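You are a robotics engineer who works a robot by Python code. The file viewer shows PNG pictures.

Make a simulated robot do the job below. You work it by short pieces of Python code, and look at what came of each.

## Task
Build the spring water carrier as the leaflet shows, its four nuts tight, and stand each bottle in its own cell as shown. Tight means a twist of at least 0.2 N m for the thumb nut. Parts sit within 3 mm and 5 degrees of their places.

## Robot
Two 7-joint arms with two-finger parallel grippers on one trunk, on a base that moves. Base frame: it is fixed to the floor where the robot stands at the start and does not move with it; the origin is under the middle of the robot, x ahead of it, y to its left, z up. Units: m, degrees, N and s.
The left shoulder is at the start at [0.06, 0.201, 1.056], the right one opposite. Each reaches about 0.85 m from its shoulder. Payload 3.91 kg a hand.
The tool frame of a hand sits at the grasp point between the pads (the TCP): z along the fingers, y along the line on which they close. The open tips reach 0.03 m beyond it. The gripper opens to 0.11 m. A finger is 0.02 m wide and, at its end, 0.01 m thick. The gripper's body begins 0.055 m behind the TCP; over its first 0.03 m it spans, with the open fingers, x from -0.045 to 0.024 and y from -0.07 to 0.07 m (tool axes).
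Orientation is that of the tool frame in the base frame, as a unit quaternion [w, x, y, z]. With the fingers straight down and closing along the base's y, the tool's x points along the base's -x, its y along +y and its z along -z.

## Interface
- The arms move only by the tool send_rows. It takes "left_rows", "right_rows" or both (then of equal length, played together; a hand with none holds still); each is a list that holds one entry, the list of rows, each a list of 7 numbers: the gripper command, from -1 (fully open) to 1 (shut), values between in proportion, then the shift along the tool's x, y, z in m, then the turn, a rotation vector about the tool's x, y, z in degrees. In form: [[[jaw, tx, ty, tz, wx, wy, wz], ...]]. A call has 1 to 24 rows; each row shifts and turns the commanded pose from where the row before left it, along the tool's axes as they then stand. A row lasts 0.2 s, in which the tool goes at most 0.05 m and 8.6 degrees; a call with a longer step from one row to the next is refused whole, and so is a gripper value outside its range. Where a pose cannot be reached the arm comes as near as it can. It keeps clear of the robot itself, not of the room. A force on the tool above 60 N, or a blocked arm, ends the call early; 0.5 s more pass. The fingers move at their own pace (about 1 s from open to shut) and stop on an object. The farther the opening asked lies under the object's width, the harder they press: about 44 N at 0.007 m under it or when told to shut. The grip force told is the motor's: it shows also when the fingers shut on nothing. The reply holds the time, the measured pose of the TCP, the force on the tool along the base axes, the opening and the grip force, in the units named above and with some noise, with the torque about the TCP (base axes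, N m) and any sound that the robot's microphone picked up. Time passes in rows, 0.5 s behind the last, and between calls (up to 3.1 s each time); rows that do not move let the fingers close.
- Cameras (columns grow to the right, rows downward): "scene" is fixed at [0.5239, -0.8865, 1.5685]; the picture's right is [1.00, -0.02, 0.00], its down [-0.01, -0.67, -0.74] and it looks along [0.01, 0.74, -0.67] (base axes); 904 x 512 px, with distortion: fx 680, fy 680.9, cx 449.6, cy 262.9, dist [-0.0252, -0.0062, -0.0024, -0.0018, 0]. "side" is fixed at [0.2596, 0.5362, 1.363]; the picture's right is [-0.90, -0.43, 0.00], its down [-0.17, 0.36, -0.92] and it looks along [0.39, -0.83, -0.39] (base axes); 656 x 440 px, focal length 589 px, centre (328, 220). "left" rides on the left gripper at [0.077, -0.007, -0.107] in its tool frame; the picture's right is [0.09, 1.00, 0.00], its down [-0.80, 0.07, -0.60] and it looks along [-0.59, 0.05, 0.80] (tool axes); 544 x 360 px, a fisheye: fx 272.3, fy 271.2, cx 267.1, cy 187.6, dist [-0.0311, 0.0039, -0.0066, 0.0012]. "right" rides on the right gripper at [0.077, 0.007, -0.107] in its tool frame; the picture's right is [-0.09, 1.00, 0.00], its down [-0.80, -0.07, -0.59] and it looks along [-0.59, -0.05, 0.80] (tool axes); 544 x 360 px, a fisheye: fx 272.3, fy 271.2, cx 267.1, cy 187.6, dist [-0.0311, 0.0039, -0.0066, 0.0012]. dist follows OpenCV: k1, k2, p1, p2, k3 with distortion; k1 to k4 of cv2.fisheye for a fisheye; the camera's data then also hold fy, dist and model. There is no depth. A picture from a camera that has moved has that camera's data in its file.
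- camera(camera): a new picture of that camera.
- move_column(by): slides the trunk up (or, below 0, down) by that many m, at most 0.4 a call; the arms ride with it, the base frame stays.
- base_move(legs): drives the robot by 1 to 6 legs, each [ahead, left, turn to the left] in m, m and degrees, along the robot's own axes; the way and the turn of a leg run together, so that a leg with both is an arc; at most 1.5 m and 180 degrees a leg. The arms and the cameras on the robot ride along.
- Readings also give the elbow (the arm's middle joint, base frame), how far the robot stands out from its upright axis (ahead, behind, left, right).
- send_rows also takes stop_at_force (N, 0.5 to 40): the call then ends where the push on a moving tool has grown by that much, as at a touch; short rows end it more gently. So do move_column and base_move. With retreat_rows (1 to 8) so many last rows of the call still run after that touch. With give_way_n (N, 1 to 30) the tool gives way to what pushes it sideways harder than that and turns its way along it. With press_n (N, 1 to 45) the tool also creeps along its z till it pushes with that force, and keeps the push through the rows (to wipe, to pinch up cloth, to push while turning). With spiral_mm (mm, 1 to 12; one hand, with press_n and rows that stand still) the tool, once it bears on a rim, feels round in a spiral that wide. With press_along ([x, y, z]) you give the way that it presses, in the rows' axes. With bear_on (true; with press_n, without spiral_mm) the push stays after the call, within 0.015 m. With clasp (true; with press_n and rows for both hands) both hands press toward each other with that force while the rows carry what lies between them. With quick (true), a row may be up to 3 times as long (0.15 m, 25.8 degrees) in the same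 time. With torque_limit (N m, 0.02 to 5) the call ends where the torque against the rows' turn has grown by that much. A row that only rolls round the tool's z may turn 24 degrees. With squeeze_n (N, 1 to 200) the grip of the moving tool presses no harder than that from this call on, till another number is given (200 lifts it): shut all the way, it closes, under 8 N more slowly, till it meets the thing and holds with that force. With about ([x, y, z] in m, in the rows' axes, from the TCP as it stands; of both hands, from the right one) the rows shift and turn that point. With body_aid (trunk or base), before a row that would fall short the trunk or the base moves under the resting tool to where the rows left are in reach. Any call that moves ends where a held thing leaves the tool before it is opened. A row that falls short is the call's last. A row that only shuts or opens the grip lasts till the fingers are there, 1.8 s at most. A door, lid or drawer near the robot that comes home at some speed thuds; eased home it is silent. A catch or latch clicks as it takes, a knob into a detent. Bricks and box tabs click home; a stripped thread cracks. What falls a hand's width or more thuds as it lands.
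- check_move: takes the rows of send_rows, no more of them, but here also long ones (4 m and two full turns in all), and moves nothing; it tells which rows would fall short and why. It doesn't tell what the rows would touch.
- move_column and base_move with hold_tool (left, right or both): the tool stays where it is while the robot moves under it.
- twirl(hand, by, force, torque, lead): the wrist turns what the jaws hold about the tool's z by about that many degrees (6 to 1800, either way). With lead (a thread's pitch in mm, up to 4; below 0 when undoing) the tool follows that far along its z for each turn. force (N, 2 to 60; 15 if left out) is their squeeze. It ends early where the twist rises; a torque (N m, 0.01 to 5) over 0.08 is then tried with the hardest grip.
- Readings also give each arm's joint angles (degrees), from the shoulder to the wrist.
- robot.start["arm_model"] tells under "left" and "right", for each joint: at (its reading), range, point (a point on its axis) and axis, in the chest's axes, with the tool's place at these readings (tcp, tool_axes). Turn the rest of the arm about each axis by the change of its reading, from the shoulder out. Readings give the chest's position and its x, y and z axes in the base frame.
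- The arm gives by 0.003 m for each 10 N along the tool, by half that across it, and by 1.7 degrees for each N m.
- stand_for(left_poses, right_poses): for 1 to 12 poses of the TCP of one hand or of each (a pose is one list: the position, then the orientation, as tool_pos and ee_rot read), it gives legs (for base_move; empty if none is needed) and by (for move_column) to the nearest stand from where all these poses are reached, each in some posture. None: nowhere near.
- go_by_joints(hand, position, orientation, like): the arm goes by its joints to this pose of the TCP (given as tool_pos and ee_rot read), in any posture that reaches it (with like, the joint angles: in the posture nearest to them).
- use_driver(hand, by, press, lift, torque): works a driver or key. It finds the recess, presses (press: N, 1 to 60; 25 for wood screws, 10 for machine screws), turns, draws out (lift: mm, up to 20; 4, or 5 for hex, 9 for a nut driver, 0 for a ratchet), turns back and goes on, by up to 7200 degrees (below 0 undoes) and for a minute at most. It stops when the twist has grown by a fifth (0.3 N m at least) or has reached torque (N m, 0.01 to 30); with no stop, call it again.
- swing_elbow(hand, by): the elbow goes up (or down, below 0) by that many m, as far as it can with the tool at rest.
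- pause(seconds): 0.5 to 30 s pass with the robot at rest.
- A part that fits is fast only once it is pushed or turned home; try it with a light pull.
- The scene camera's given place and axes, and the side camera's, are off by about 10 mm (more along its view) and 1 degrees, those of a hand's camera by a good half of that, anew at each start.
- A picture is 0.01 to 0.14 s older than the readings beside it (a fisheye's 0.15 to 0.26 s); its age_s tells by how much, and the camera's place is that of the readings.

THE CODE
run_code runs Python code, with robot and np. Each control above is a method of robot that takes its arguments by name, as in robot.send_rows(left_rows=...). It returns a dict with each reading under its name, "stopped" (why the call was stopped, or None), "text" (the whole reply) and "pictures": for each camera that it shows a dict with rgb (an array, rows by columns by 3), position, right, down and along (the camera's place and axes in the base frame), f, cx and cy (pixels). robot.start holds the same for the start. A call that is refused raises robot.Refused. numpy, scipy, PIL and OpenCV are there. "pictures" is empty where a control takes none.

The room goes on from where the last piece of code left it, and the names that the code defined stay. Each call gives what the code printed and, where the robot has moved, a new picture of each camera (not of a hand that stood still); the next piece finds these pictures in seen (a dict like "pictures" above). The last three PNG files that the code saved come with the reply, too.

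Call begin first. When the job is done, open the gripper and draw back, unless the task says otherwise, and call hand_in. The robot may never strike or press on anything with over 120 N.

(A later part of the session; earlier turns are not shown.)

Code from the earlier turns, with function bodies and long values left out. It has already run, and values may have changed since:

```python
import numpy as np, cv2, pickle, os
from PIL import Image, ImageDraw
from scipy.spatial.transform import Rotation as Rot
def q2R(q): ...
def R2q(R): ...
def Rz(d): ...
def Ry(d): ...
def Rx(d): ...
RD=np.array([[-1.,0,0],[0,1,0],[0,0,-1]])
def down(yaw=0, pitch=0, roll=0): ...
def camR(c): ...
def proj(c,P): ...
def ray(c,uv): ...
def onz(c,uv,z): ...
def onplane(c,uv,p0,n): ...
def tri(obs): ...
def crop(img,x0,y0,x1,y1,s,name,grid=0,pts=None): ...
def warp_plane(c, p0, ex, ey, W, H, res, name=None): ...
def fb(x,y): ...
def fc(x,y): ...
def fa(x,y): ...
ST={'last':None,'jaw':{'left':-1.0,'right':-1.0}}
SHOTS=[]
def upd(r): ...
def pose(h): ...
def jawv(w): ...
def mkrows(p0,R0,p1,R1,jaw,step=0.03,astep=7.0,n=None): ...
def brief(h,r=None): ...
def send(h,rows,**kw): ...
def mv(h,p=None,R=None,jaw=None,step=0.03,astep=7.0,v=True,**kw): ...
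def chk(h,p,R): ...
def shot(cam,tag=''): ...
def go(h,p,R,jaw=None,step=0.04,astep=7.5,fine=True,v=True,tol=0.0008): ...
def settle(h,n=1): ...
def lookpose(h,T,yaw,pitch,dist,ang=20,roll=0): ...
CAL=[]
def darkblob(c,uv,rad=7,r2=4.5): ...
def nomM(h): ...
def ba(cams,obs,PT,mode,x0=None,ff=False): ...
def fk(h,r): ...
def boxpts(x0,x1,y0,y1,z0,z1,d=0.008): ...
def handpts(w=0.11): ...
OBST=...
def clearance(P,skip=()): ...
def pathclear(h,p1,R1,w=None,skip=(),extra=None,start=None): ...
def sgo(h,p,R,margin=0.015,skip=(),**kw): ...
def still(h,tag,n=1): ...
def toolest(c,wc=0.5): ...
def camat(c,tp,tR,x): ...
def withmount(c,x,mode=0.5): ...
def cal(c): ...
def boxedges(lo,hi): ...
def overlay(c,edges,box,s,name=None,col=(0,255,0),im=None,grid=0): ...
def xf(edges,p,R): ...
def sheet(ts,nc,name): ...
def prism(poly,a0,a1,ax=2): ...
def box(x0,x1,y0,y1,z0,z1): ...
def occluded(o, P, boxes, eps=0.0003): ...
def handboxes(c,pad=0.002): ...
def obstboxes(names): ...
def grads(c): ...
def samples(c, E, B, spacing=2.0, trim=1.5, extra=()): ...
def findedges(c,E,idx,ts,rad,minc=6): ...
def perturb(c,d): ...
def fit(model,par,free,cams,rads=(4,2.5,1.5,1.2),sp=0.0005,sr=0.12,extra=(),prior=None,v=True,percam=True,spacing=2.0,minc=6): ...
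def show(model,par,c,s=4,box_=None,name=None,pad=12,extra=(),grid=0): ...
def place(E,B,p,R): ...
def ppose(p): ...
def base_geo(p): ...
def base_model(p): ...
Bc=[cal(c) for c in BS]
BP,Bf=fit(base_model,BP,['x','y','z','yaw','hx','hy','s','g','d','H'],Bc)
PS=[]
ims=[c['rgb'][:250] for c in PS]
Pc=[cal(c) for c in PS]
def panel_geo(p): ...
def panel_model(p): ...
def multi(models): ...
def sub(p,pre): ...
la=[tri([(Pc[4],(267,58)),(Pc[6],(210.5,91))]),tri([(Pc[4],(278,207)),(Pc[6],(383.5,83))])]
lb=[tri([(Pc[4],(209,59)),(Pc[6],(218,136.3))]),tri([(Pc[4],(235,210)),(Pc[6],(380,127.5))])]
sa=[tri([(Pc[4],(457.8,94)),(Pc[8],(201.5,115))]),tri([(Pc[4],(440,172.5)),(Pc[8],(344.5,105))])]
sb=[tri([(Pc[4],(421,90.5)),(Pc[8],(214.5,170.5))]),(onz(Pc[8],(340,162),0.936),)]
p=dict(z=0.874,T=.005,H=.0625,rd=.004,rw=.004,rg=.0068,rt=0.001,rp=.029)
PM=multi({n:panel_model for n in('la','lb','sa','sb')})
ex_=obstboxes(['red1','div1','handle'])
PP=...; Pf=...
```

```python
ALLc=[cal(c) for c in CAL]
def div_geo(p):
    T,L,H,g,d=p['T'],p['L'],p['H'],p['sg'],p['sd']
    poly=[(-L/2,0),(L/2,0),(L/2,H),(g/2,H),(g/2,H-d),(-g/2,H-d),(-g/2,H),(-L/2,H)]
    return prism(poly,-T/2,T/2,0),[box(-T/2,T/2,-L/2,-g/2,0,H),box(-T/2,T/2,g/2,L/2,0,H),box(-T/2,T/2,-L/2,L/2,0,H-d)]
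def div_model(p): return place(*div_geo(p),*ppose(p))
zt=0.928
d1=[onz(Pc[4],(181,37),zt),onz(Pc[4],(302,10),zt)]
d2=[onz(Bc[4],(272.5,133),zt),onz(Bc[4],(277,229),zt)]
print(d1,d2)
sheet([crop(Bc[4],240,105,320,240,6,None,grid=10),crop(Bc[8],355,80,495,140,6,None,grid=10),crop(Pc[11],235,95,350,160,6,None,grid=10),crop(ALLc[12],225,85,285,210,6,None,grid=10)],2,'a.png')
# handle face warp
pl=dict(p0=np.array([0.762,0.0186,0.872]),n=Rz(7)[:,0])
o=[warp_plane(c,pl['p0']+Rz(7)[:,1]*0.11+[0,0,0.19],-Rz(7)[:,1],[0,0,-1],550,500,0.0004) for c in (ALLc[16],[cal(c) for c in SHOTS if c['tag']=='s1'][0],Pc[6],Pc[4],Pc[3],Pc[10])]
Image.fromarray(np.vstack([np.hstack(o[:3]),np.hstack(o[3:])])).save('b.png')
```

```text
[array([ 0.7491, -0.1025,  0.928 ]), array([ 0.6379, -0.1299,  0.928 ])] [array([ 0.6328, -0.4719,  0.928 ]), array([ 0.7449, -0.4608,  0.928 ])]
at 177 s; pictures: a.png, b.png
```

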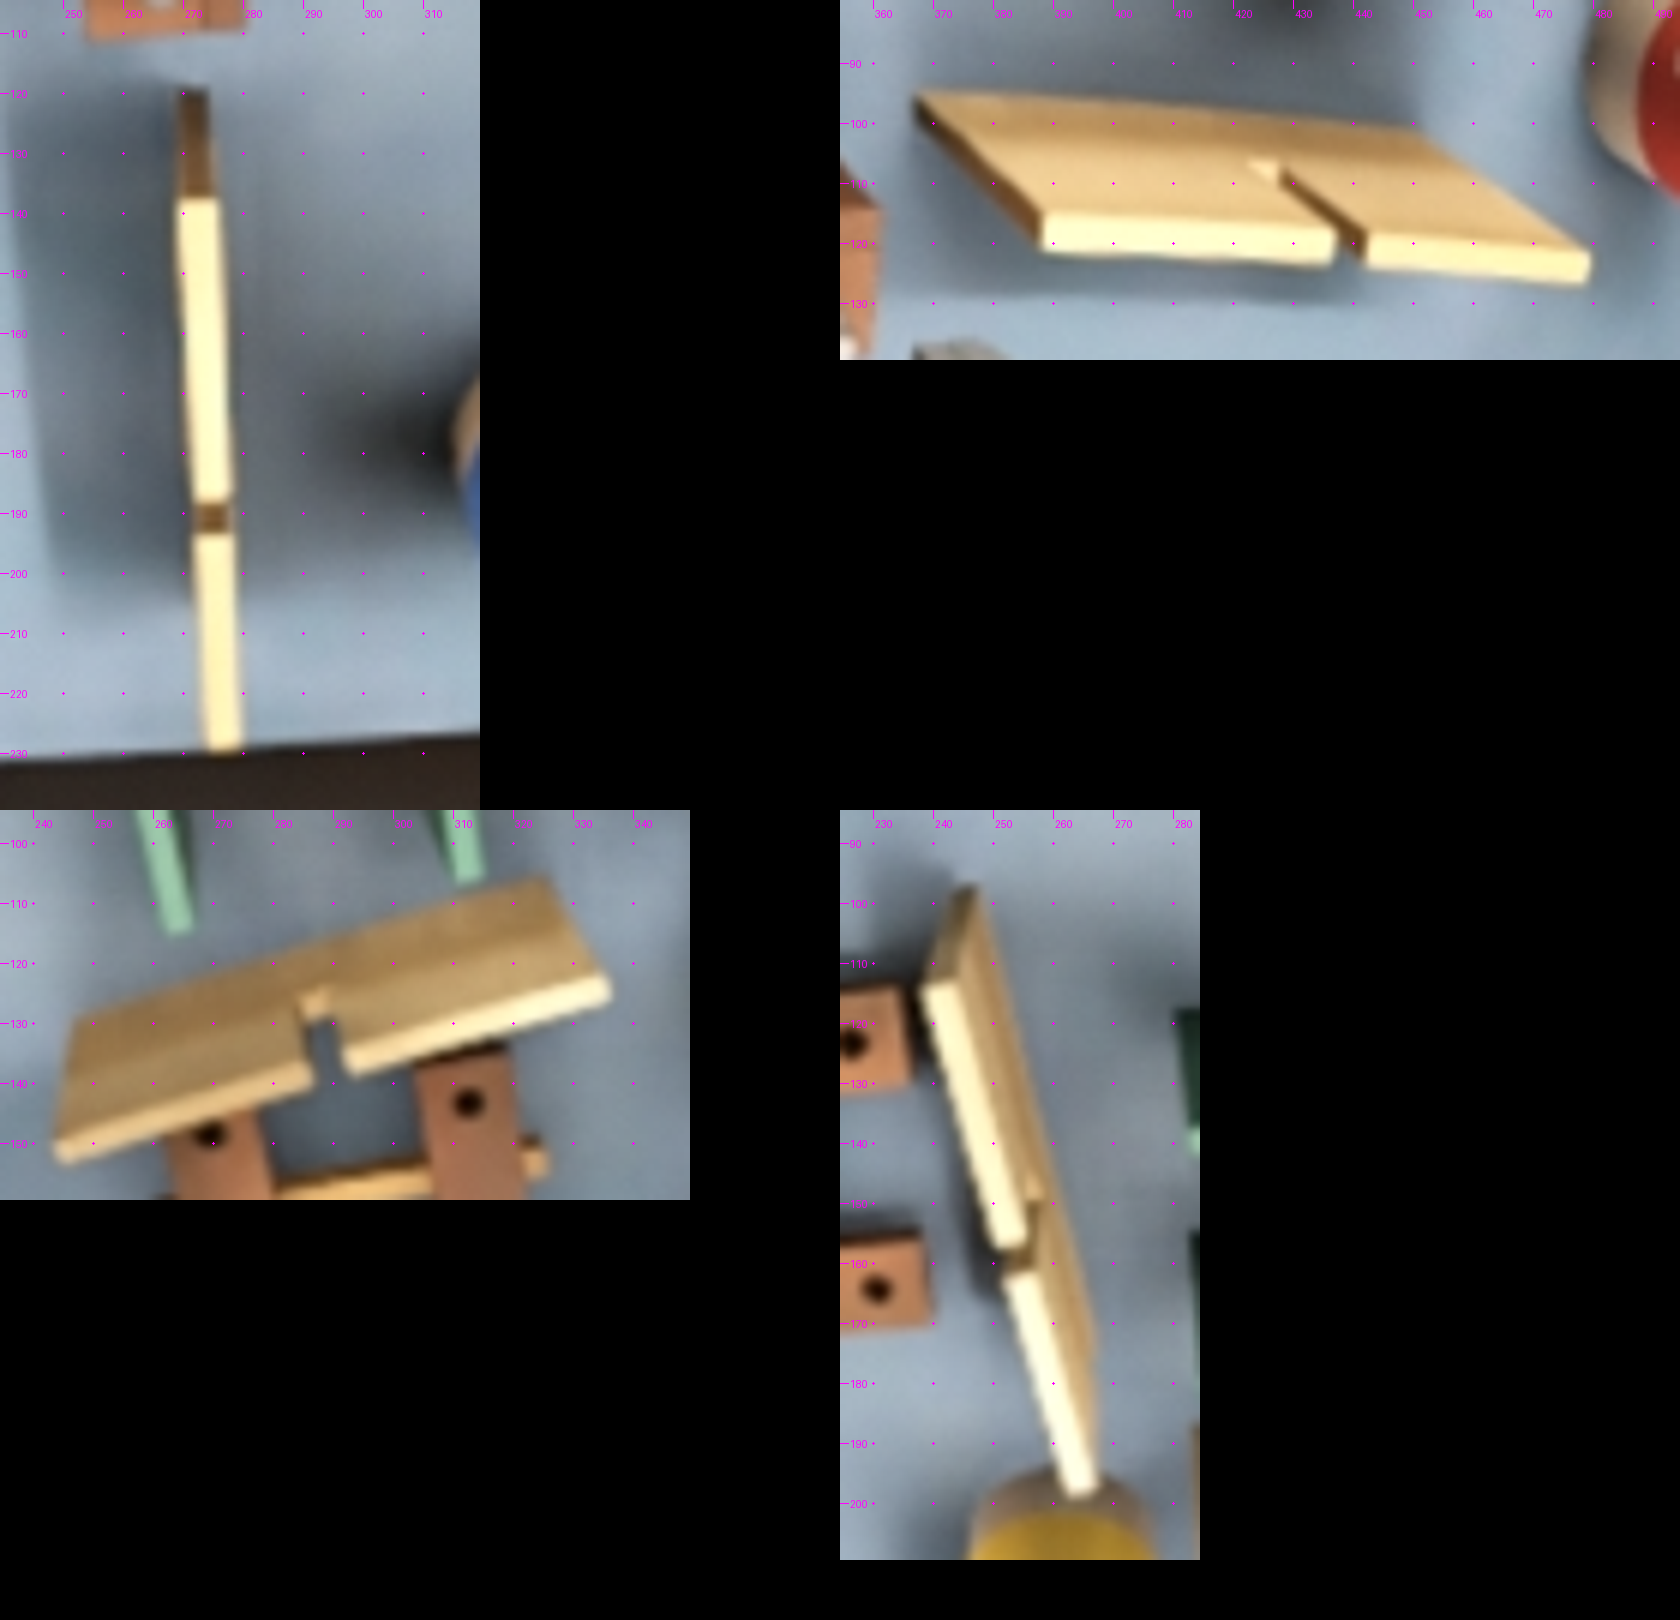

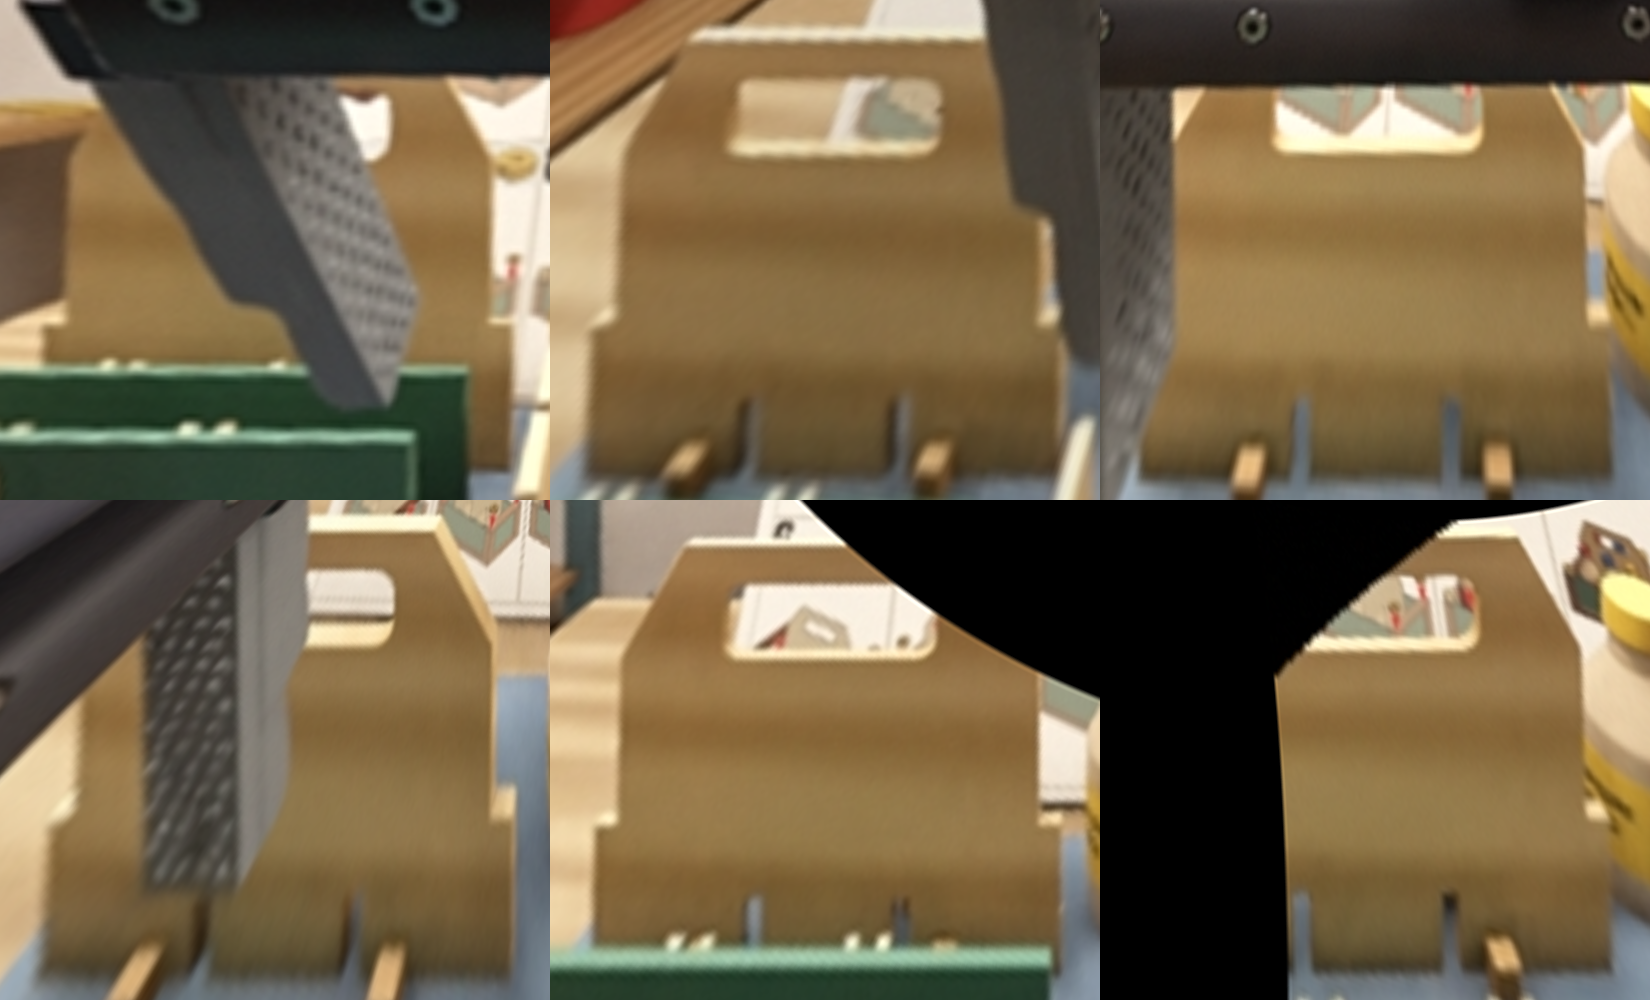

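```python
def handle_geo(p):
    T,L,H,g,d,sp,L2,Hs,H2,L3=[p[k] for k in('T','L','H','sg','sd','sp','L2','Hs','H2','L3')]
    half=[(sp-g/2,0),(sp-g/2,d),(sp+g/2,d),(sp+g/2,0),(L/2,0),(L/2,Hs),(L2/2,Hs),(L2/2,H2),(L3/2,H)]
    poly=half+[(-a,b) for a,b in half[::-1]]
    E=prism(poly,-T/2,T/2,0)
    for x in(-T/2,T/2):
        for z in(p['w0'],p['w1']): E.append((np.array([x,-.032,z]),np.array([x,.032,z])))
    B=[box(-T/2,T/2,-L/2,L/2,d,Hs),box(-T/2,T/2,-sp+g/2,sp-g/2,0,Hs),box(-T/2,T/2,-L2/2,L2/2,d,p['w0']),box(-T/2,T/2,-L3/2,L3/2,p['w1'],H)]
    for s in(-1,1):
        B+=[box(-T/2,T/2,s*(sp+g/2),s*L/2,0,Hs),box(-T/2,T/2,s*.042,s*L3/2,Hs,H),box(-T/2,T/2,s*.042,s*(L3+L2)/4,Hs,(H+H2)/2)]
    return E,B
def handle_model(p): return place(*handle_geo(p),*ppose(p))
HP=dict(x=0.7645,y=0.0186,z=0.872,yaw=7.0,T=.006,L=.188,H=.174,sg=.007,sd=.03,sp=.03,L2=.168,Hs=.06,H2=.13,L3=.118,w0=.128,w1=.158,ry=0)
hc=[Pc[i] for i in(3,4,5,6,10,11)]+[cal(c) for c in SHOTS if c['tag']=='s1']+[ALLc[20],ALLc[11]]
ex_=obstboxes(['red1','div1','yel2'])+panel_model(sub(PP,'lb'))[1]+panel_model(sub(PP,'la'))[1]
HP,Hf=fit(handle_model,HP,['x','y','yaw','T','L','H','sg','sd','sp','L2','Hs','H2','L3','w0','w1','ry'],hc,extra=ex_,rads=(3,2,1.5,1.2))
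DP={'z':0.872,'T':.005,'L':.113,'H':.06,'sg':.007,'sd':.03,'x.d1':.6935,'y.d1':-.116,'yaw.d1':103.8,'x.d2':.691,'y.d2':-.466,'yaw.d2':95.7}
DM=multi({'d1':div_model,'d2':div_model})
dc=[Bc[4],Bc[8],Bc[5],Pc[11],Pc[4],Pc[5],Pc[6]]+[ALLc[i] for i in(0,3,12,13,14,15,19,21,22)]
ex2=obstboxes(['red1','yel2','blue2','red2'])
DP,Df=fit(DM,DP,['T','L','H','sg','sd']+[a+'.'+n for n in('d1','d2') for a in('x','y','yaw')],dc,extra=ex2,rads=(4,3,2,1.5,1.2))
sheet([show(handle_model,HP,Hf[i],3,extra=ex_) for i in(1,3,6)]+[show(DM,DP,Df[0],4,(220,100,330,240)),show(DM,DP,Df[1],4,(350,80,500,150)),show(DM,DP,Df[3],4,(230,90,350,170))],3,'a.png')
```

```text
n 1337 med|r| 0.08 x=0.7609(0.0006) y=0.0178(0.0004) yaw=7.02(0.15) T=0.0000(0.0001) L=0.1866(0.0005) H=0.1707(0.0005) sg=0.0064(0.0003) sd=0.0307(0.0299) sp=0.0296(0.0002) L2=0.1691(0.0005) Hs=0.0599(0.0009) H2=0.1259(0.0007) L3=0.1188(0.0006) w0=0.1255(0.0006) w1=0.1551(0.0006) ry=2.42(0.15)
n 3150 med|r| 0.14 T=0.0060(0.0001) L=0.1122(0.0002) H=0.0593(0.0002) sg=0.0072(0.0003) sd=0.0310(0.0007) x.d1=0.6938(0.0002) y.d1=-0.1165(0.0002) yaw.d1=104.64(0.07) x.d2=0.6921(0.0003) y.d2=-0.4664(0.0002) yaw.d2=95.66(0.09)
at 177 s; pictures: a.png
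```

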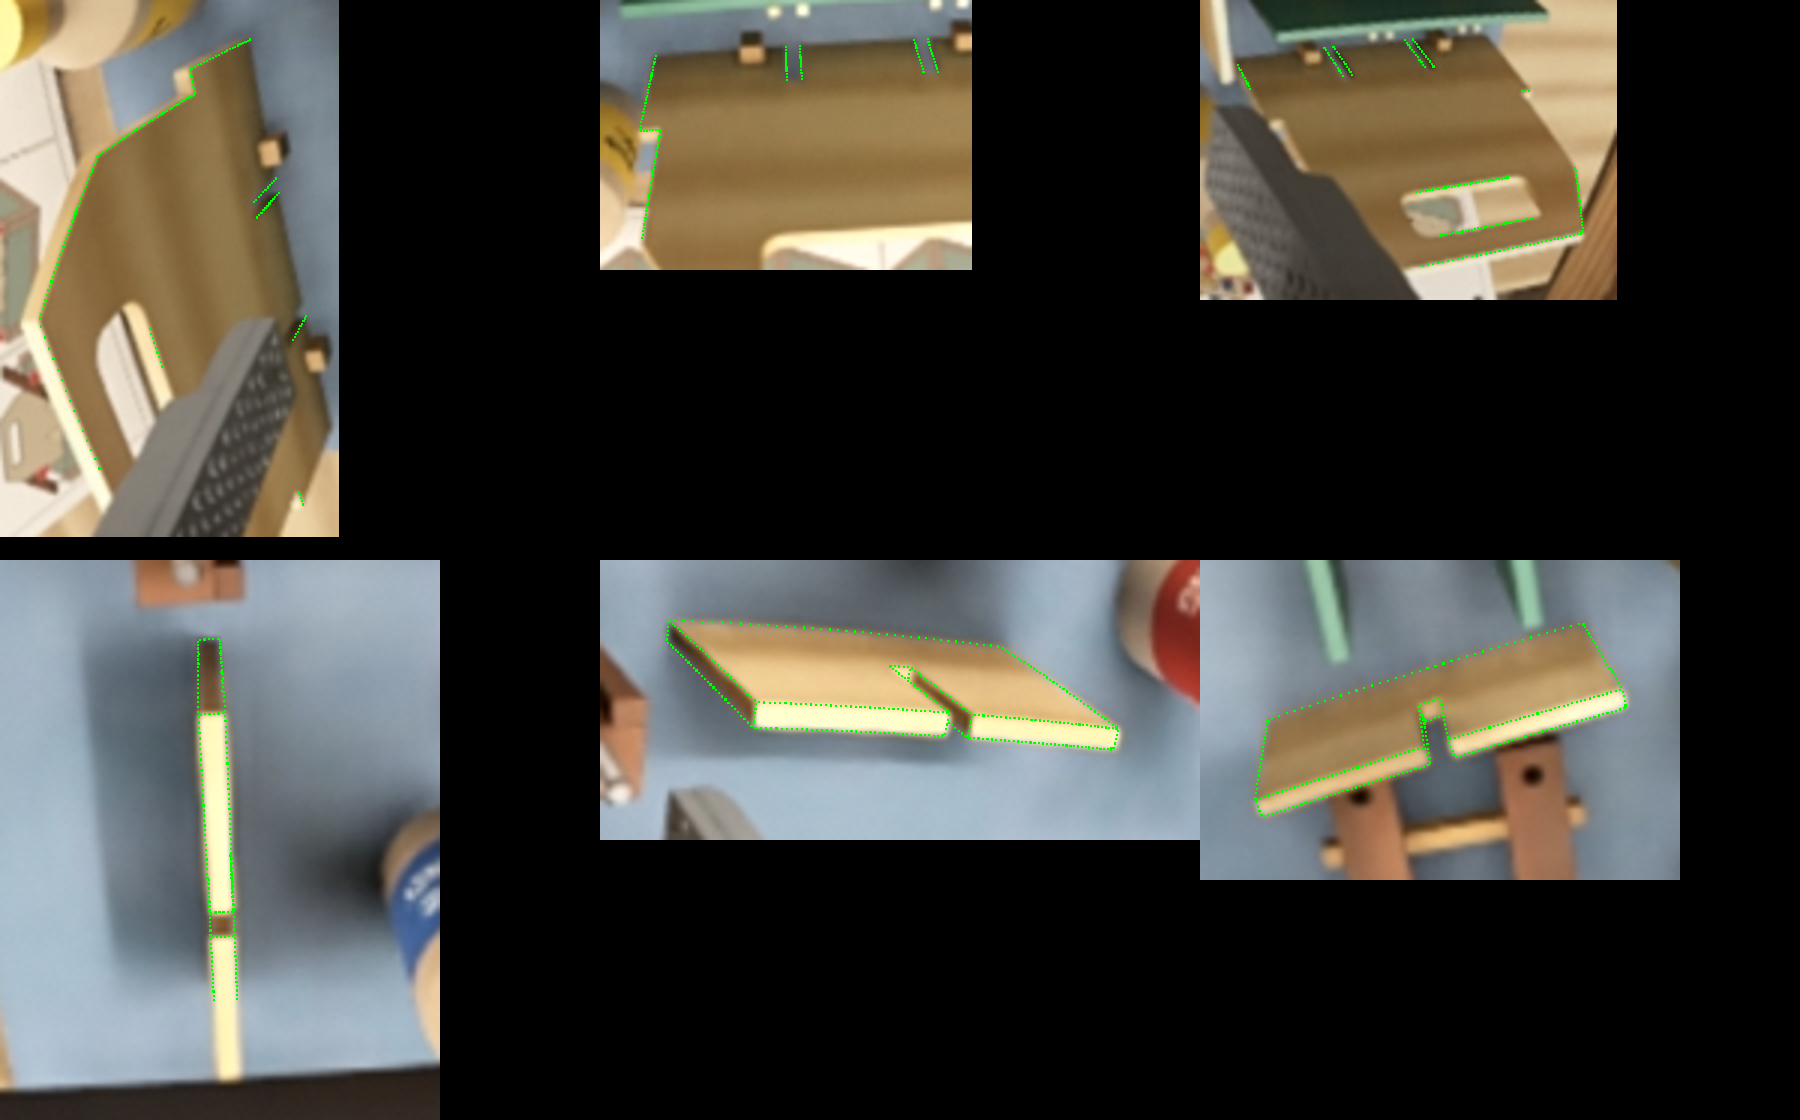

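```python
def samples(c,E,B,spacing=2.0,trim=1.5,extra=()):
    idx=[];ts=[]
    a=proj(c,E[:,0]);b=proj(c,E[:,1]);L=np.linalg.norm(a-b,axis=1); Lm=np.linalg.norm(E[:,0]-E[:,1],axis=1)
    for i,l in enumerate(L):
        if Lm[i]<0.0028: idx.append(i); ts.append(0.5); continue
        if l<2*trim+1: continue
        n=max(1,min(40,int((l-2*trim)/spacing))); t=(trim+(np.arange(n)+.5)*(l-2*trim)/n)/l
        idx+= [i]*n; ts+=list(t)
    idx=np.array(idx,int);ts=np.array(ts)
    if len(idx)==0: return idx,ts
    P=E[idx,0]+(E[idx,1]-E[idx,0])*ts[:,None]; uv=proj(c,P); H,W=c['rgb'].shape[:2]
    ok=(uv[:,0]>6)&(uv[:,0]<W-7)&(uv[:,1]>4)&(uv[:,1]<H-7)&~occluded(c['position'],P,list(B)+handboxes(c)+list(extra))
    if c.get('model')=='fisheye': ok&=np.hypot(uv[:,0]-c['cx'],uv[:,1]-c['cy'])<268
    return idx[ok],ts[ok]
def circle(r,z,n=36,cx=0,cy=0):
    a=np.linspace(0,2*np.pi,n,endpoint=False); P=np.stack([cx+r*np.cos(a),cy+r*np.sin(a),np.full(n,z)],1); T=np.stack([-np.sin(a),np.cos(a),0*a],1)*0.0005
    return list(zip(P-T,P+T))
def disc_model(p): return place(circle(p['r'],0),[],*ppose(p))
ALLV=ALLc+Bc+Pc
BOT={}
for n,obs_ in dict(red1=[(Pc[4],(352,171)),(Pc[11],(161,55))],yel2=[(Pc[4],(88,53)),(Pc[11],(406,150))],blue1=[(ALLc[3],(126,146)),(ALLc[5],(157,57))],yel1=[(ALLc[3],(195,80)),(ALLc[5],(271,45))],blue2=[(ALLc[4],(232,50)),(ALLc[6],(145,74))],red2=[(ALLc[4],(85,29)),(ALLc[6],(57,150))]).items():
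    p0,e=tri(obs_); vs=[c for c in ALLV if np.linalg.norm(c['position']-p0)<0.3]
    q,_=fit(disc_model,dict(x=p0[0],y=p0[1],z=p0[2],yaw=0,r=.012),['x','y','z','r'],vs,rads=(3,2,1.5)); BOT[n]=q; print(n,p0,e)
UV=lambda p: np.asarray(p)@Rz(7)
XY=lambda u,v,z: Rz(7)@np.array([u,v,z],float)
s3=cal([c for c in SHOTS if c['tag']=='s3'][0])
print('floor edge',UV(onz(s3,[(286,43),(172,56),(395,47)],0.0)),'top edge',UV(onz(s3,[(499,110),(37,138),(300,101)],0.862)))
print('base front',UV(onz(Pc[1],[(339,60)],0.862)))
for n in BOT: print(n,UV([BOT[n][k] for k in'xyz']))
for n in('la','lb','sa','sb'): print(n,UV([PP['x.'+n],PP['y.'+n],0]))
print('base',UV([BP['x'],BP['y'],0]))
```

```text
n 255 med|r| 0.42 x=0.5883(0.0002) y=0.0040(0.0002) z=0.9942(0.0004) r=0.0129(0.0001)
red1 [0.5879 0.0029 0.9899] [[-0.1, -0.0], [-0.1, 0.0]]
n 179 med|r| 0.13 x=0.8092(0.0007) y=-0.1049(0.0003) z=0.9975(0.0008) r=0.0131(0.0001)
yel2 [ 0.8103 -0.1056  0.9948] [[0.5, -0.0], [0.4, 0.2]]
n 157 med|r| 0.24 x=0.7982(0.0004) y=-0.2692(0.0003) z=0.9962(0.0006) r=0.0125(0.0001)
blue1 [ 0.7971 -0.2707  0.9974] [[0.6, 1.1], [0.2, -1.4]]
n 349 med|r| 0.14 x=0.7284(0.0003) y=-0.3221(0.0002) z=0.9960(0.0003) r=0.0129(0.0001)
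yel1 [ 0.7281 -0.3227  0.9973] [[0.4, 0.9], [0.2, -0.9]]
n 336 med|r| 0.21 x=0.7051(0.0003) y=-0.3903(0.0002) z=0.9961(0.0004) r=0.0128(0.0001)
blue2 [ 0.7051 -0.3905  0.9921] [[-0.9, 0.2], [0.4, -0.7]]
n 108 med|r| 0.13 x=0.8113(0.0009) y=-0.4267(0.0004) z=0.9975(0.0010) r=0.0127(0.0001)
red2 [ 0.8149 -0.4264  0.9891] [[0.7, -0.3], [-0.3, 0.5]]
floor edge [[ 0.3898 -0.2738  0.    ]
 [ 0.3837 -0.7787  0.    ]
 [ 0.3948  0.231   0.    ]] top edge [[ 0.3869  0.0426  0.862 ]
 [ 0.376  -0.7705  0.862 ]
 [ 0.3865 -0.3129  0.862 ]]
base front [ 0.3843 -0.1306  0.862 ]
red1 [ 0.5844 -0.0677  0.9942]
yel2 [ 0.7904 -0.2027  0.9975]
blue1 [ 0.7594 -0.3645  0.9962]
yel1 [ 0.6837 -0.4085  0.996 ]
blue2 [ 0.6523 -0.4733  0.9961]
red2 [ 0.7533 -0.5224  0.9975]
la [ 0.6526 -0.0748  0.    ]
lb [ 0.7065 -0.0747  0.    ]
sa [ 0.4365 -0.0747  0.    ]
sb [ 0.4905 -0.0747  0.    ]
base [ 0.4734 -0.4497  0.    ]
at 177 s; pictures: none, as the robot has not moved
```

```python
for n in BOT: OBST[n]=(BOT[n]['x'],BOT[n]['y'],0,0.025,0.025,0.965); OBST[n+'c']=(BOT[n]['x'],BOT[n]['y'],7,0.013,0.013,0.997)
for k in('shorts','longs'): OBST.pop(k)
for n in('la','lb','sa','sb'): OBST[n]=(PP['x.'+n]+.002,PP['y.'+n],7,0.005,PP['L.'+n]/2,0.9325)
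OBST['div1']=(DP['x.d1'],DP['y.d1'],DP['yaw.d1'],.003,.056,.932);OBST['div2']=(DP['x.d2'],DP['y.d2'],DP['yaw.d2'],.003,.056,.932)
OBST['handle']=(0.767,0.018,7,0.008,0.094,0.935);OBST['handle2']=(0.768,0.018,7,0.008,0.085,1.0);OBST['handle3']=(0.769,0.018,7,0.008,0.072,1.044)
OBST['base']=(BP['x'],BP['y'],7,.071,.109,.966)
sgo('right',XY(0.60,-0.085,1.10),down(0,0))
r=upd(robot.base_move(legs=[[0.021,0,0]])); print(r['robot x, y, heading'],r['stopped'])
sgo('right',XY(0.6526,-0.085,1.05),down(97,0),jaw=jawv(0.03))
sgo('right',XY(0.6526,-0.085,0.985),down(97,0))
c=cal(still('right','pre'))
def refit(model,par,free,cs,**kw):
    kw.setdefault('rads',(3,2,1.5,1.2)); return fit(model,par,free,cs if isinstance(cs,list) else [cs],**kw)
_,(cf,)=refit(PM,PP,[],c,sp=0.0007,extra=obstboxes(['red1','red1c','div1','handle','handle2']))
print(UV(c['ep']),UV(cf['ep']),Rot.from_matrix(cf['eR']@down(97).T).as_rotvec(degrees=True))
show(PM,PP,cf,3,(100,0,450,250),'a.png')
```

```text
right p=[ 0.607  -0.0079  1.0998] ypr=[0.3,0.1,-0.1] F=[-0.2, 0.3, 0.3] T=[-0.01, 0.0, 0.02] w=0.1099 gf=0.1
[0.0761, 0.0107, 7.0] None
right p=[ 0.6565 -0.0049  1.0503] ypr=[97.0,-0.2,0.0] F=[-0.1, -0.1, 0.7] T=[-0.01, 0.0, -0.01] w=0.03 gf=0.0
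right p=[ 0.6582 -0.004   0.9847] ypr=[97.0,-0.1,-0.1] F=[0.2, 0.6, 0.9] T=[0.01, -0.01, -0.05] w=0.03 gf=0.1
n 774 med|r| 0.27 
[ 0.6531 -0.0832  0.9845] [ 0.6529 -0.0832  0.9846] [-0.0897 -0.1066 -0.1074]
at 188 s; pictures: scene, right, left, side, a.png
```

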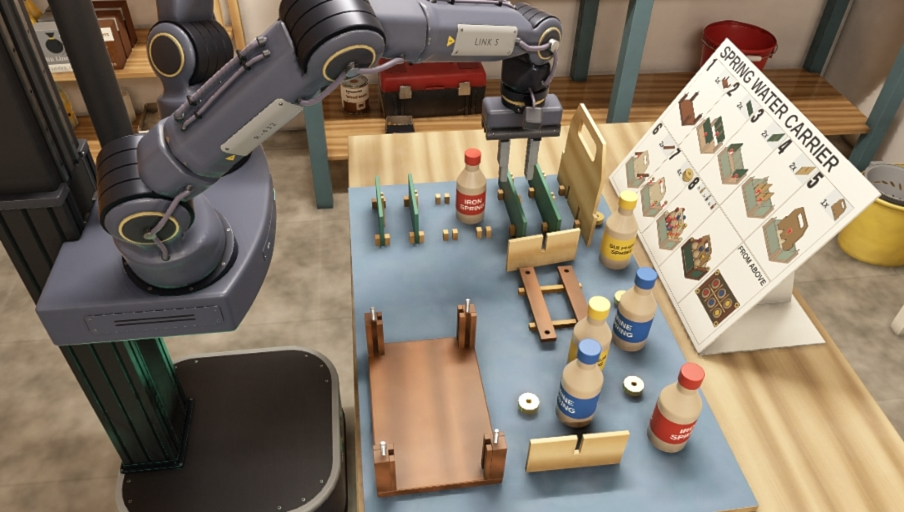

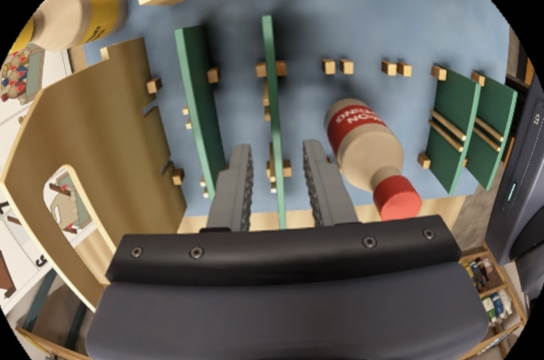

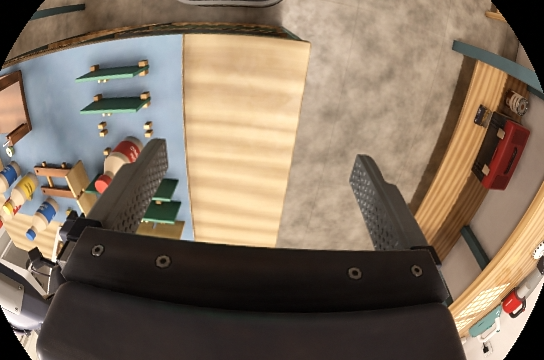

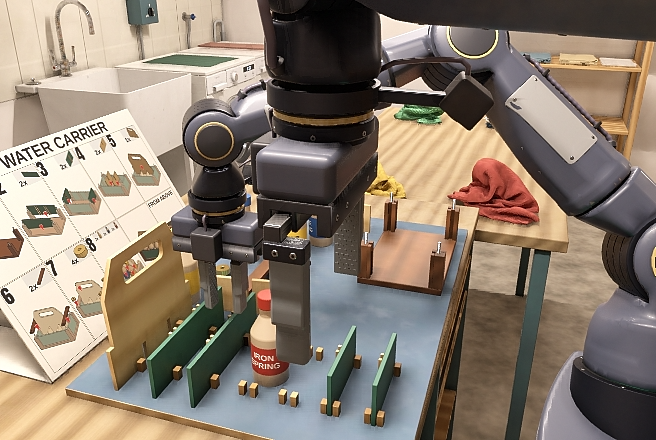

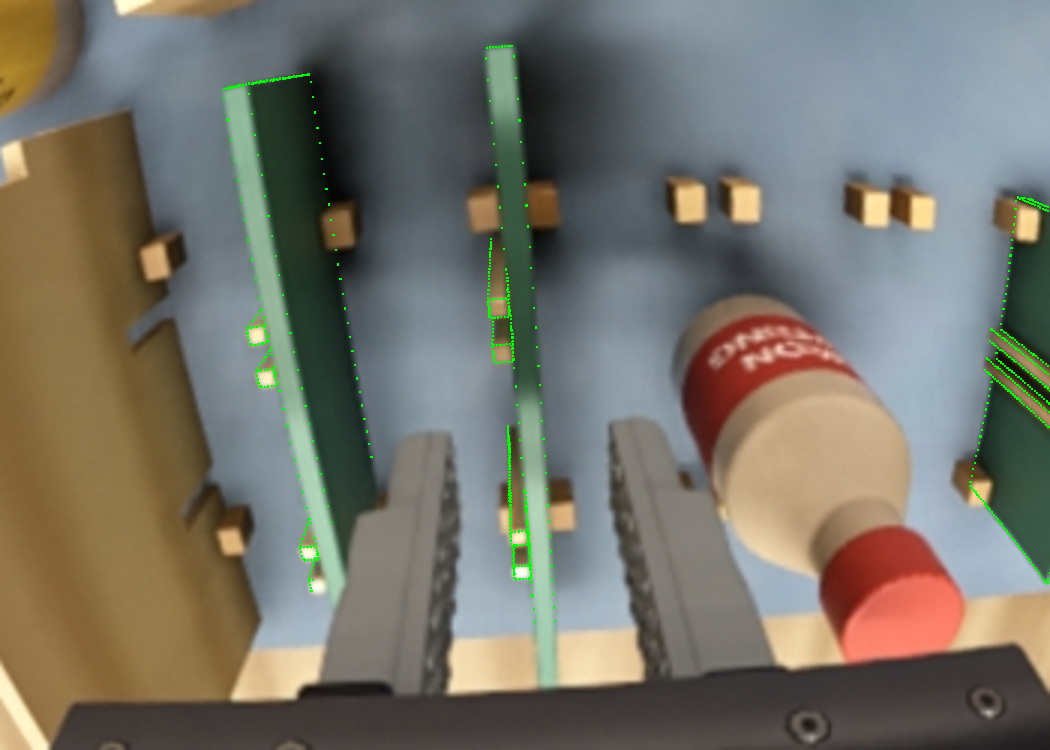

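```python
def rel(h,dp=(0,0,0),drv=(0,0,0),jaw=None,step=0.02,astep=5,v=True,hold=0,n=None,**kw):
    # dp, drv in bench axes (u,v,z); relative to commanded pose
    p0,R0=pose(h); dp=Rz(7)@np.array(dp,float); R1=Rot.from_rotvec(Rz(7)@np.array(drv,float),degrees=True).as_matrix()@R0
    jaw=ST['jaw'][h] if jaw is None else jaw
    rows=mkrows(p0,R0,p0+dp,R1,jaw,step,astep,n)+[[jaw,0,0,0,0,0,0]]*hold
    r=send(h,rows,**kw)
    if v: print(bb(h))
    return r
def bb(h,r=None):
    r=r or ST['last']; R=q2R(r[h+'_ee_rot']); e=Rot.from_matrix(R@RD.T).as_euler('ZYX',degrees=True)
    s=f"{h} uvz={UV(r[h+'_tool_pos'])} ypr=[{e[0]:.1f},{-e[1]:.1f},{e[2]:.1f}] Fuvz={UV(r[h+'_ft_force']).round(1).tolist()} T={UV(r[h+'_ft_torque']).round(2).tolist()} w={r[h+'_gripper_width']} gf={r[h+'_finger_force']}"
    if r.get('stopped'): s+=' STOP:'+str(r['stopped'])
    for k in r:
        if k not in KN and not k.endswith("tool's z of") and k!='stopped': s+=f' |{k}:{r[k]}'
    return s
KN=set(robot.start.keys())
def grip(h,jaw,**kw):
    r=send(h,[[jaw,0,0,0,0,0,0]]*2,**kw); print(bb(h)); return r
r=rel('right',(-0.0003,0,-0.0386),step=0.01,stop_at_force=5,hold=2)
if not r['stopped']:
    grip('right',1.0)
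    c=cal(still('right','g')); print(bb('right'),UV(c['ep']))
    rel('right',(0,0,0.03),step=0.006,stop_at_force=10,hold=2)
```

```text
right uvz=[ 0.6529 -0.0857  0.9461] ypr=[97.0,-0.1,-0.1] Fuvz=[-0.5, 0.1, 0.0] T=[-0.06, 0.01, -0.02] w=0.03 gf=0.1 |left_mean force:[0.1, 0.36, 0.04] |right_mean force:[0.16, 0.08, -0.18]
right uvz=[ 0.6529 -0.0853  0.9464] ypr=[97.0,-0.1,-0.1] Fuvz=[-0.5, -0.4, 1.2] T=[0.01, 0.01, 0.04] w=0.0048 gf=43.9 |left_mean force:[0.2, -0.12, 0.09] |right_mean force:[-0.15, -0.02, -0.12]
right uvz=[ 0.6529 -0.0853  0.9464] ypr=[97.0,-0.1,-0.1] Fuvz=[-0.4, -0.9, -0.8] T=[-0.01, 0.0, 0.04] w=0.0047 gf=43.9 |left_mean force:[0.16, -0.23, -0.27] |right_mean force:[0.18, -0.03, 0.1] [ 0.6529 -0.0848  0.9469]
right uvz=[ 0.6524 -0.0848  0.9772] ypr=[97.0,-0.1,-0.1] Fuvz=[0.1, 0.3, -0.9] T=[0.02, -0.0, -0.01] w=0.0047 gf=44.1 |left_mean force:[-0.13, -0.23, 0.19] |right_mean force:[0.44, 0.51, -0.38]
at 193 s; pictures: scene, right, side
```

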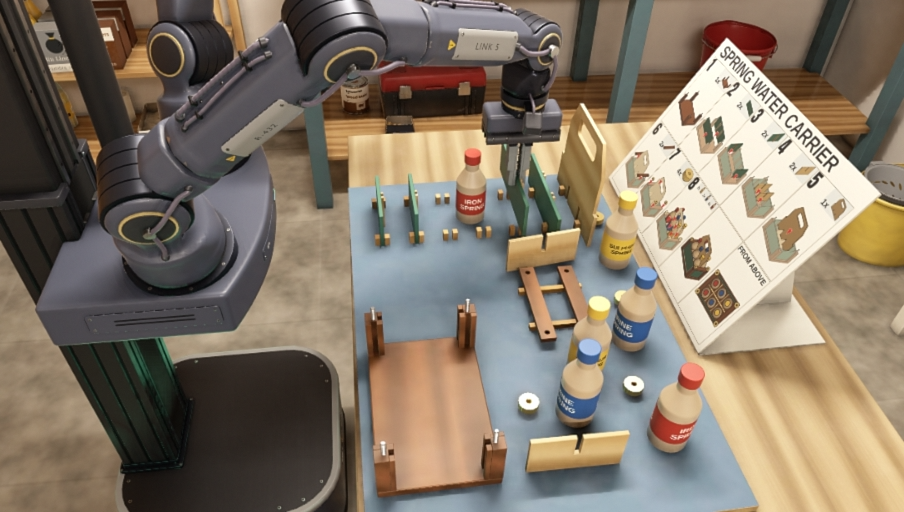

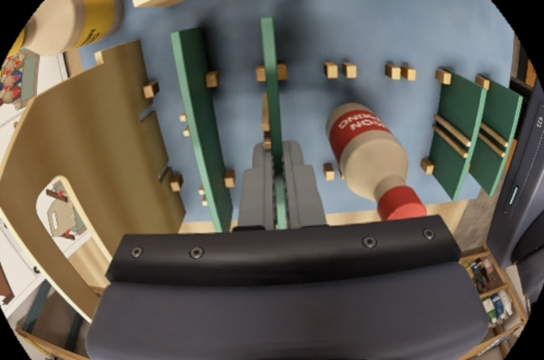

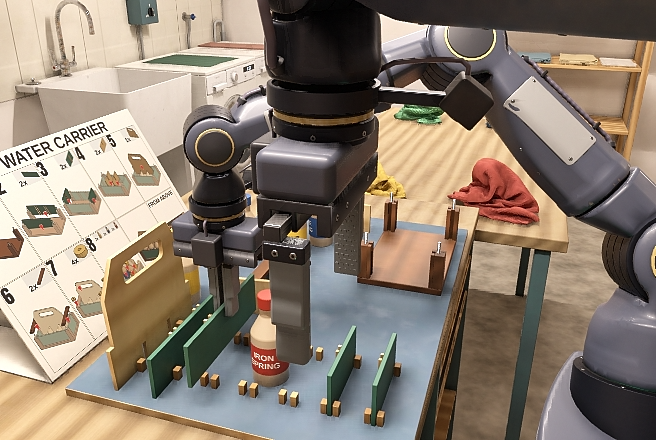

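```python
def held_pose(p,c):
    # part pose in the world from camera c's tool pose
    t,Rp=p['_t'],p['_R']; dR=Rot.from_rotvec([p['rx'],p['ry'],p['rz']],degrees=True).as_matrix()
    g=np.array([0,0,0.02]); Rn=Rp@dR; tn=g+Rn@Rp.T@(t-g)+Rp@np.array([p['dx'],p['dy'],p['dz']])
    return c['ep']+c['eR']@tn, c['eR']@Rn
def held_model(p,c): return place(*p['_geo'](p),*held_pose(p,c))
def mkheld(geo,par,tp,tR):
    P,R=ppose(par); return {**par,'_geo':geo,'_t':tR.T@(P-tp),'_R':tR.T@R,'dx':0,'dy':0,'dz':0,'rx':0,'ry':0,'rz':0}
def fitheld(H,c,free=('dx','dy','dz','rx','ry','rz'),extra=(),prior=None,rads=(3,2,1.5,1.2)):
    pr={'dx':0.0003,'dy':0.002,'dz':0.0007,'rx':0.4,'ry':0.15,'rz':0.3}; pr.update(prior or {})
    q,_=fit(held_model,H,list(free),c if isinstance(c,list) else [c],rads=rads,percam=False,prior=pr,extra=extra); return q
def locate(c,H=None,model=None,par=None,free=('x','y','yaw'),extra=(),rads=(4,2.5,1.5,1.2),v=True):
    ex=list(extra)+(held_model(H,c)[1] if H else [])
    ex=[(lo-0.0012,hi+0.0012,p,R) for lo,hi,p,R in ex]
    q,(cf,)=fit(model or base_model,par or BP,list(free),[c],extra=ex,rads=rads,v=v); return q,cf,ex
def err(H,cf,q,tgt,tyaw):
    # pose of held part in the base part's frame, relative to target
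    P,R=held_pose(H,cf); B,RB=ppose(q); e=RB.T@(P-B)-np.array(tgt); rv=Rot.from_matrix(RB.T@R@Rz(tyaw).T).as_rotvec(degrees=True)
    print('err mm',(e*1000).round(2),'deg',rv.round(2)); return e,rv,RB,P
def correct(h,H,cf,q,tgt,tyaw,dz=0,rot=(1,1,1),**kw):
    e,rv,RB,P=err(H,cf,q,tgt,tyaw); rv=rv*np.array(rot); dR=Rot.from_rotvec(-RB@rv,degrees=True).as_matrix()
    newp=P-RB@e+[0,0,dz]+dR@(cf['ep']-P)
    return rel(h,UV(newp-cf['ep']),UV(-RB@rv),**kw)
H=mkheld(panel_geo,{**sub(PP,'la'),'T':.0053,'H':.0595,'ry':0},XY(0.6526,-0.085,0.9464),down(97))
rel('right',(0,0,0.115),step=0.025)
go('right',XY(0.50,-0.30,1.09),down(97,0),step=0.03)
go('right',XY(0.4134,-0.460,1.05),down(97,0),step=0.02)
c=cal(still('right','h1')); H=fitheld(H,c); q,cf,ex=locate(c,H); e=err(H,cf,q,(-0.0602,0,0),0)
a=show(base_model,q,cf,3,(100,0,450,250),extra=ex); b=show(held_model,H,cf,6,(230,0,320,150)); sheet([a,b],2,'a.png')
```

```text
right uvz=[ 0.6523 -0.0852  1.0922] ypr=[97.0,-0.1,0.1] Fuvz=[-0.2, -0.4, -0.8] T=[-0.01, 0.0, -0.01] w=0.0047 gf=44.5
right p=[ 0.5323 -0.237   1.0872] ypr=[97.0,0.2,-0.3] F=[0.6, 0.1, -0.6] T=[0.03, 0.03, 0.02] w=0.0047 gf=44.0
right p=[ 0.4673 -0.4068  1.0507] ypr=[96.9,-0.2,-0.2] F=[-0.2, -0.7, -0.6] T=[0.0, 0.03, 0.01] w=0.0047 gf=44.3
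n 81 med|r| 0.52 dx=-0.0001(0.0001) dy=-0.0008(0.0003) dz=-0.0002(0.0005) rx=0.06(0.39) ry=0.03(0.14) rz=-0.13(0.18)
n 345 med|r| 0.19 x=0.5248(0.0006) y=-0.3880(0.0006) yaw=6.90(0.14)
err mm [ 1.   -1.33 95.33] deg [-0.15  0.05 -0.06]
at 201 s; pictures: scene, right, side
```

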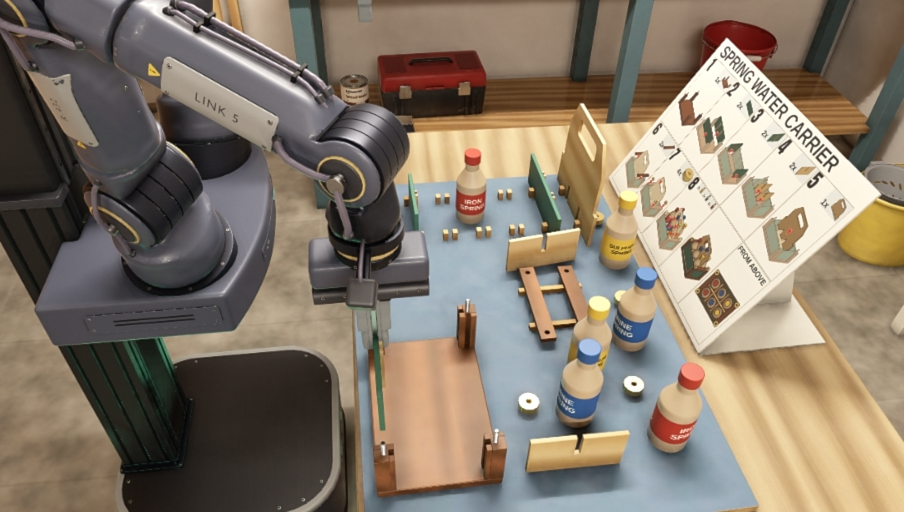

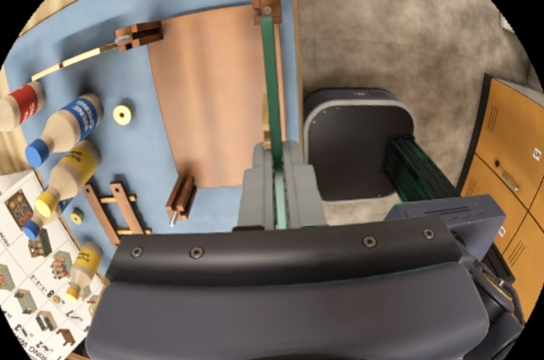

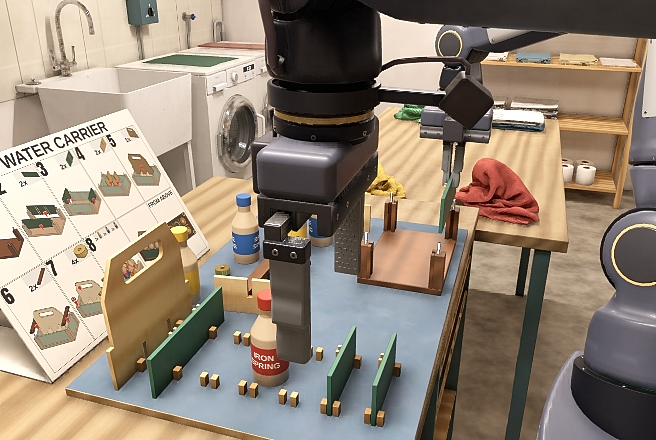

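```python
def sheet(ts,nc,name):
    w=max(t.size[0] for t in ts);h=max(t.size[1] for t in ts); im=Image.new('RGB',(w*nc,h*((len(ts)+nc-1)//nc)))
    for i,t in enumerate(ts): im.paste(t,((i%nc)*w,(i//nc)*h))
    m=max(im.size)
    if m>1900: im=im.resize((im.size[0]*1900//m,im.size[1]*1900//m),Image.LANCZOS)
    im.save(name)
correct('right',H,cf,q,(-0.0602,0,0),0,dz=0.068,rot=(0,0,0),step=0.008,stop_at_force=4,hold=2)
c=cal(still('right','h1')); H2=fitheld(H,c); q,cf,ex=locate(c,H2); e=err(H2,cf,q,(-0.0602,0,0),0)
a=show(base_model,q,cf,3,(60,0,350,250),extra=ex); b=show(held_model,H2,cf,6,(210,0,330,130)); sheet([a,b],2,'a.png')
```

```text
err mm [ 1.   -1.33 95.33] deg [-0.15  0.05 -0.06]
right uvz=[ 0.4124 -0.4569  1.024 ] ypr=[96.9,-0.2,-0.2] Fuvz=[-0.6, 0.1, -0.1] T=[0.02, 0.01, 0.01] w=0.0047 gf=44.0 |left_mean force:[0.37, 0.08, 0.22] |right_mean force:[0.0, 0.03, -0.89]
n 79 med|r| 0.55 dx=-0.0001(0.0002) dy=-0.0007(0.0002) dz=-0.0004(0.0005) rx=0.10(0.39) ry=0.07(0.14) rz=-0.21(0.20)
n 352 med|r| 0.19 x=0.5244(0.0006) y=-0.3873(0.0006) yaw=6.97(0.14)
err mm [-1.4   0.61 67.88] deg [-0.13  0.04 -0.21]
at 204 s; pictures: scene, right, side, a.png
```

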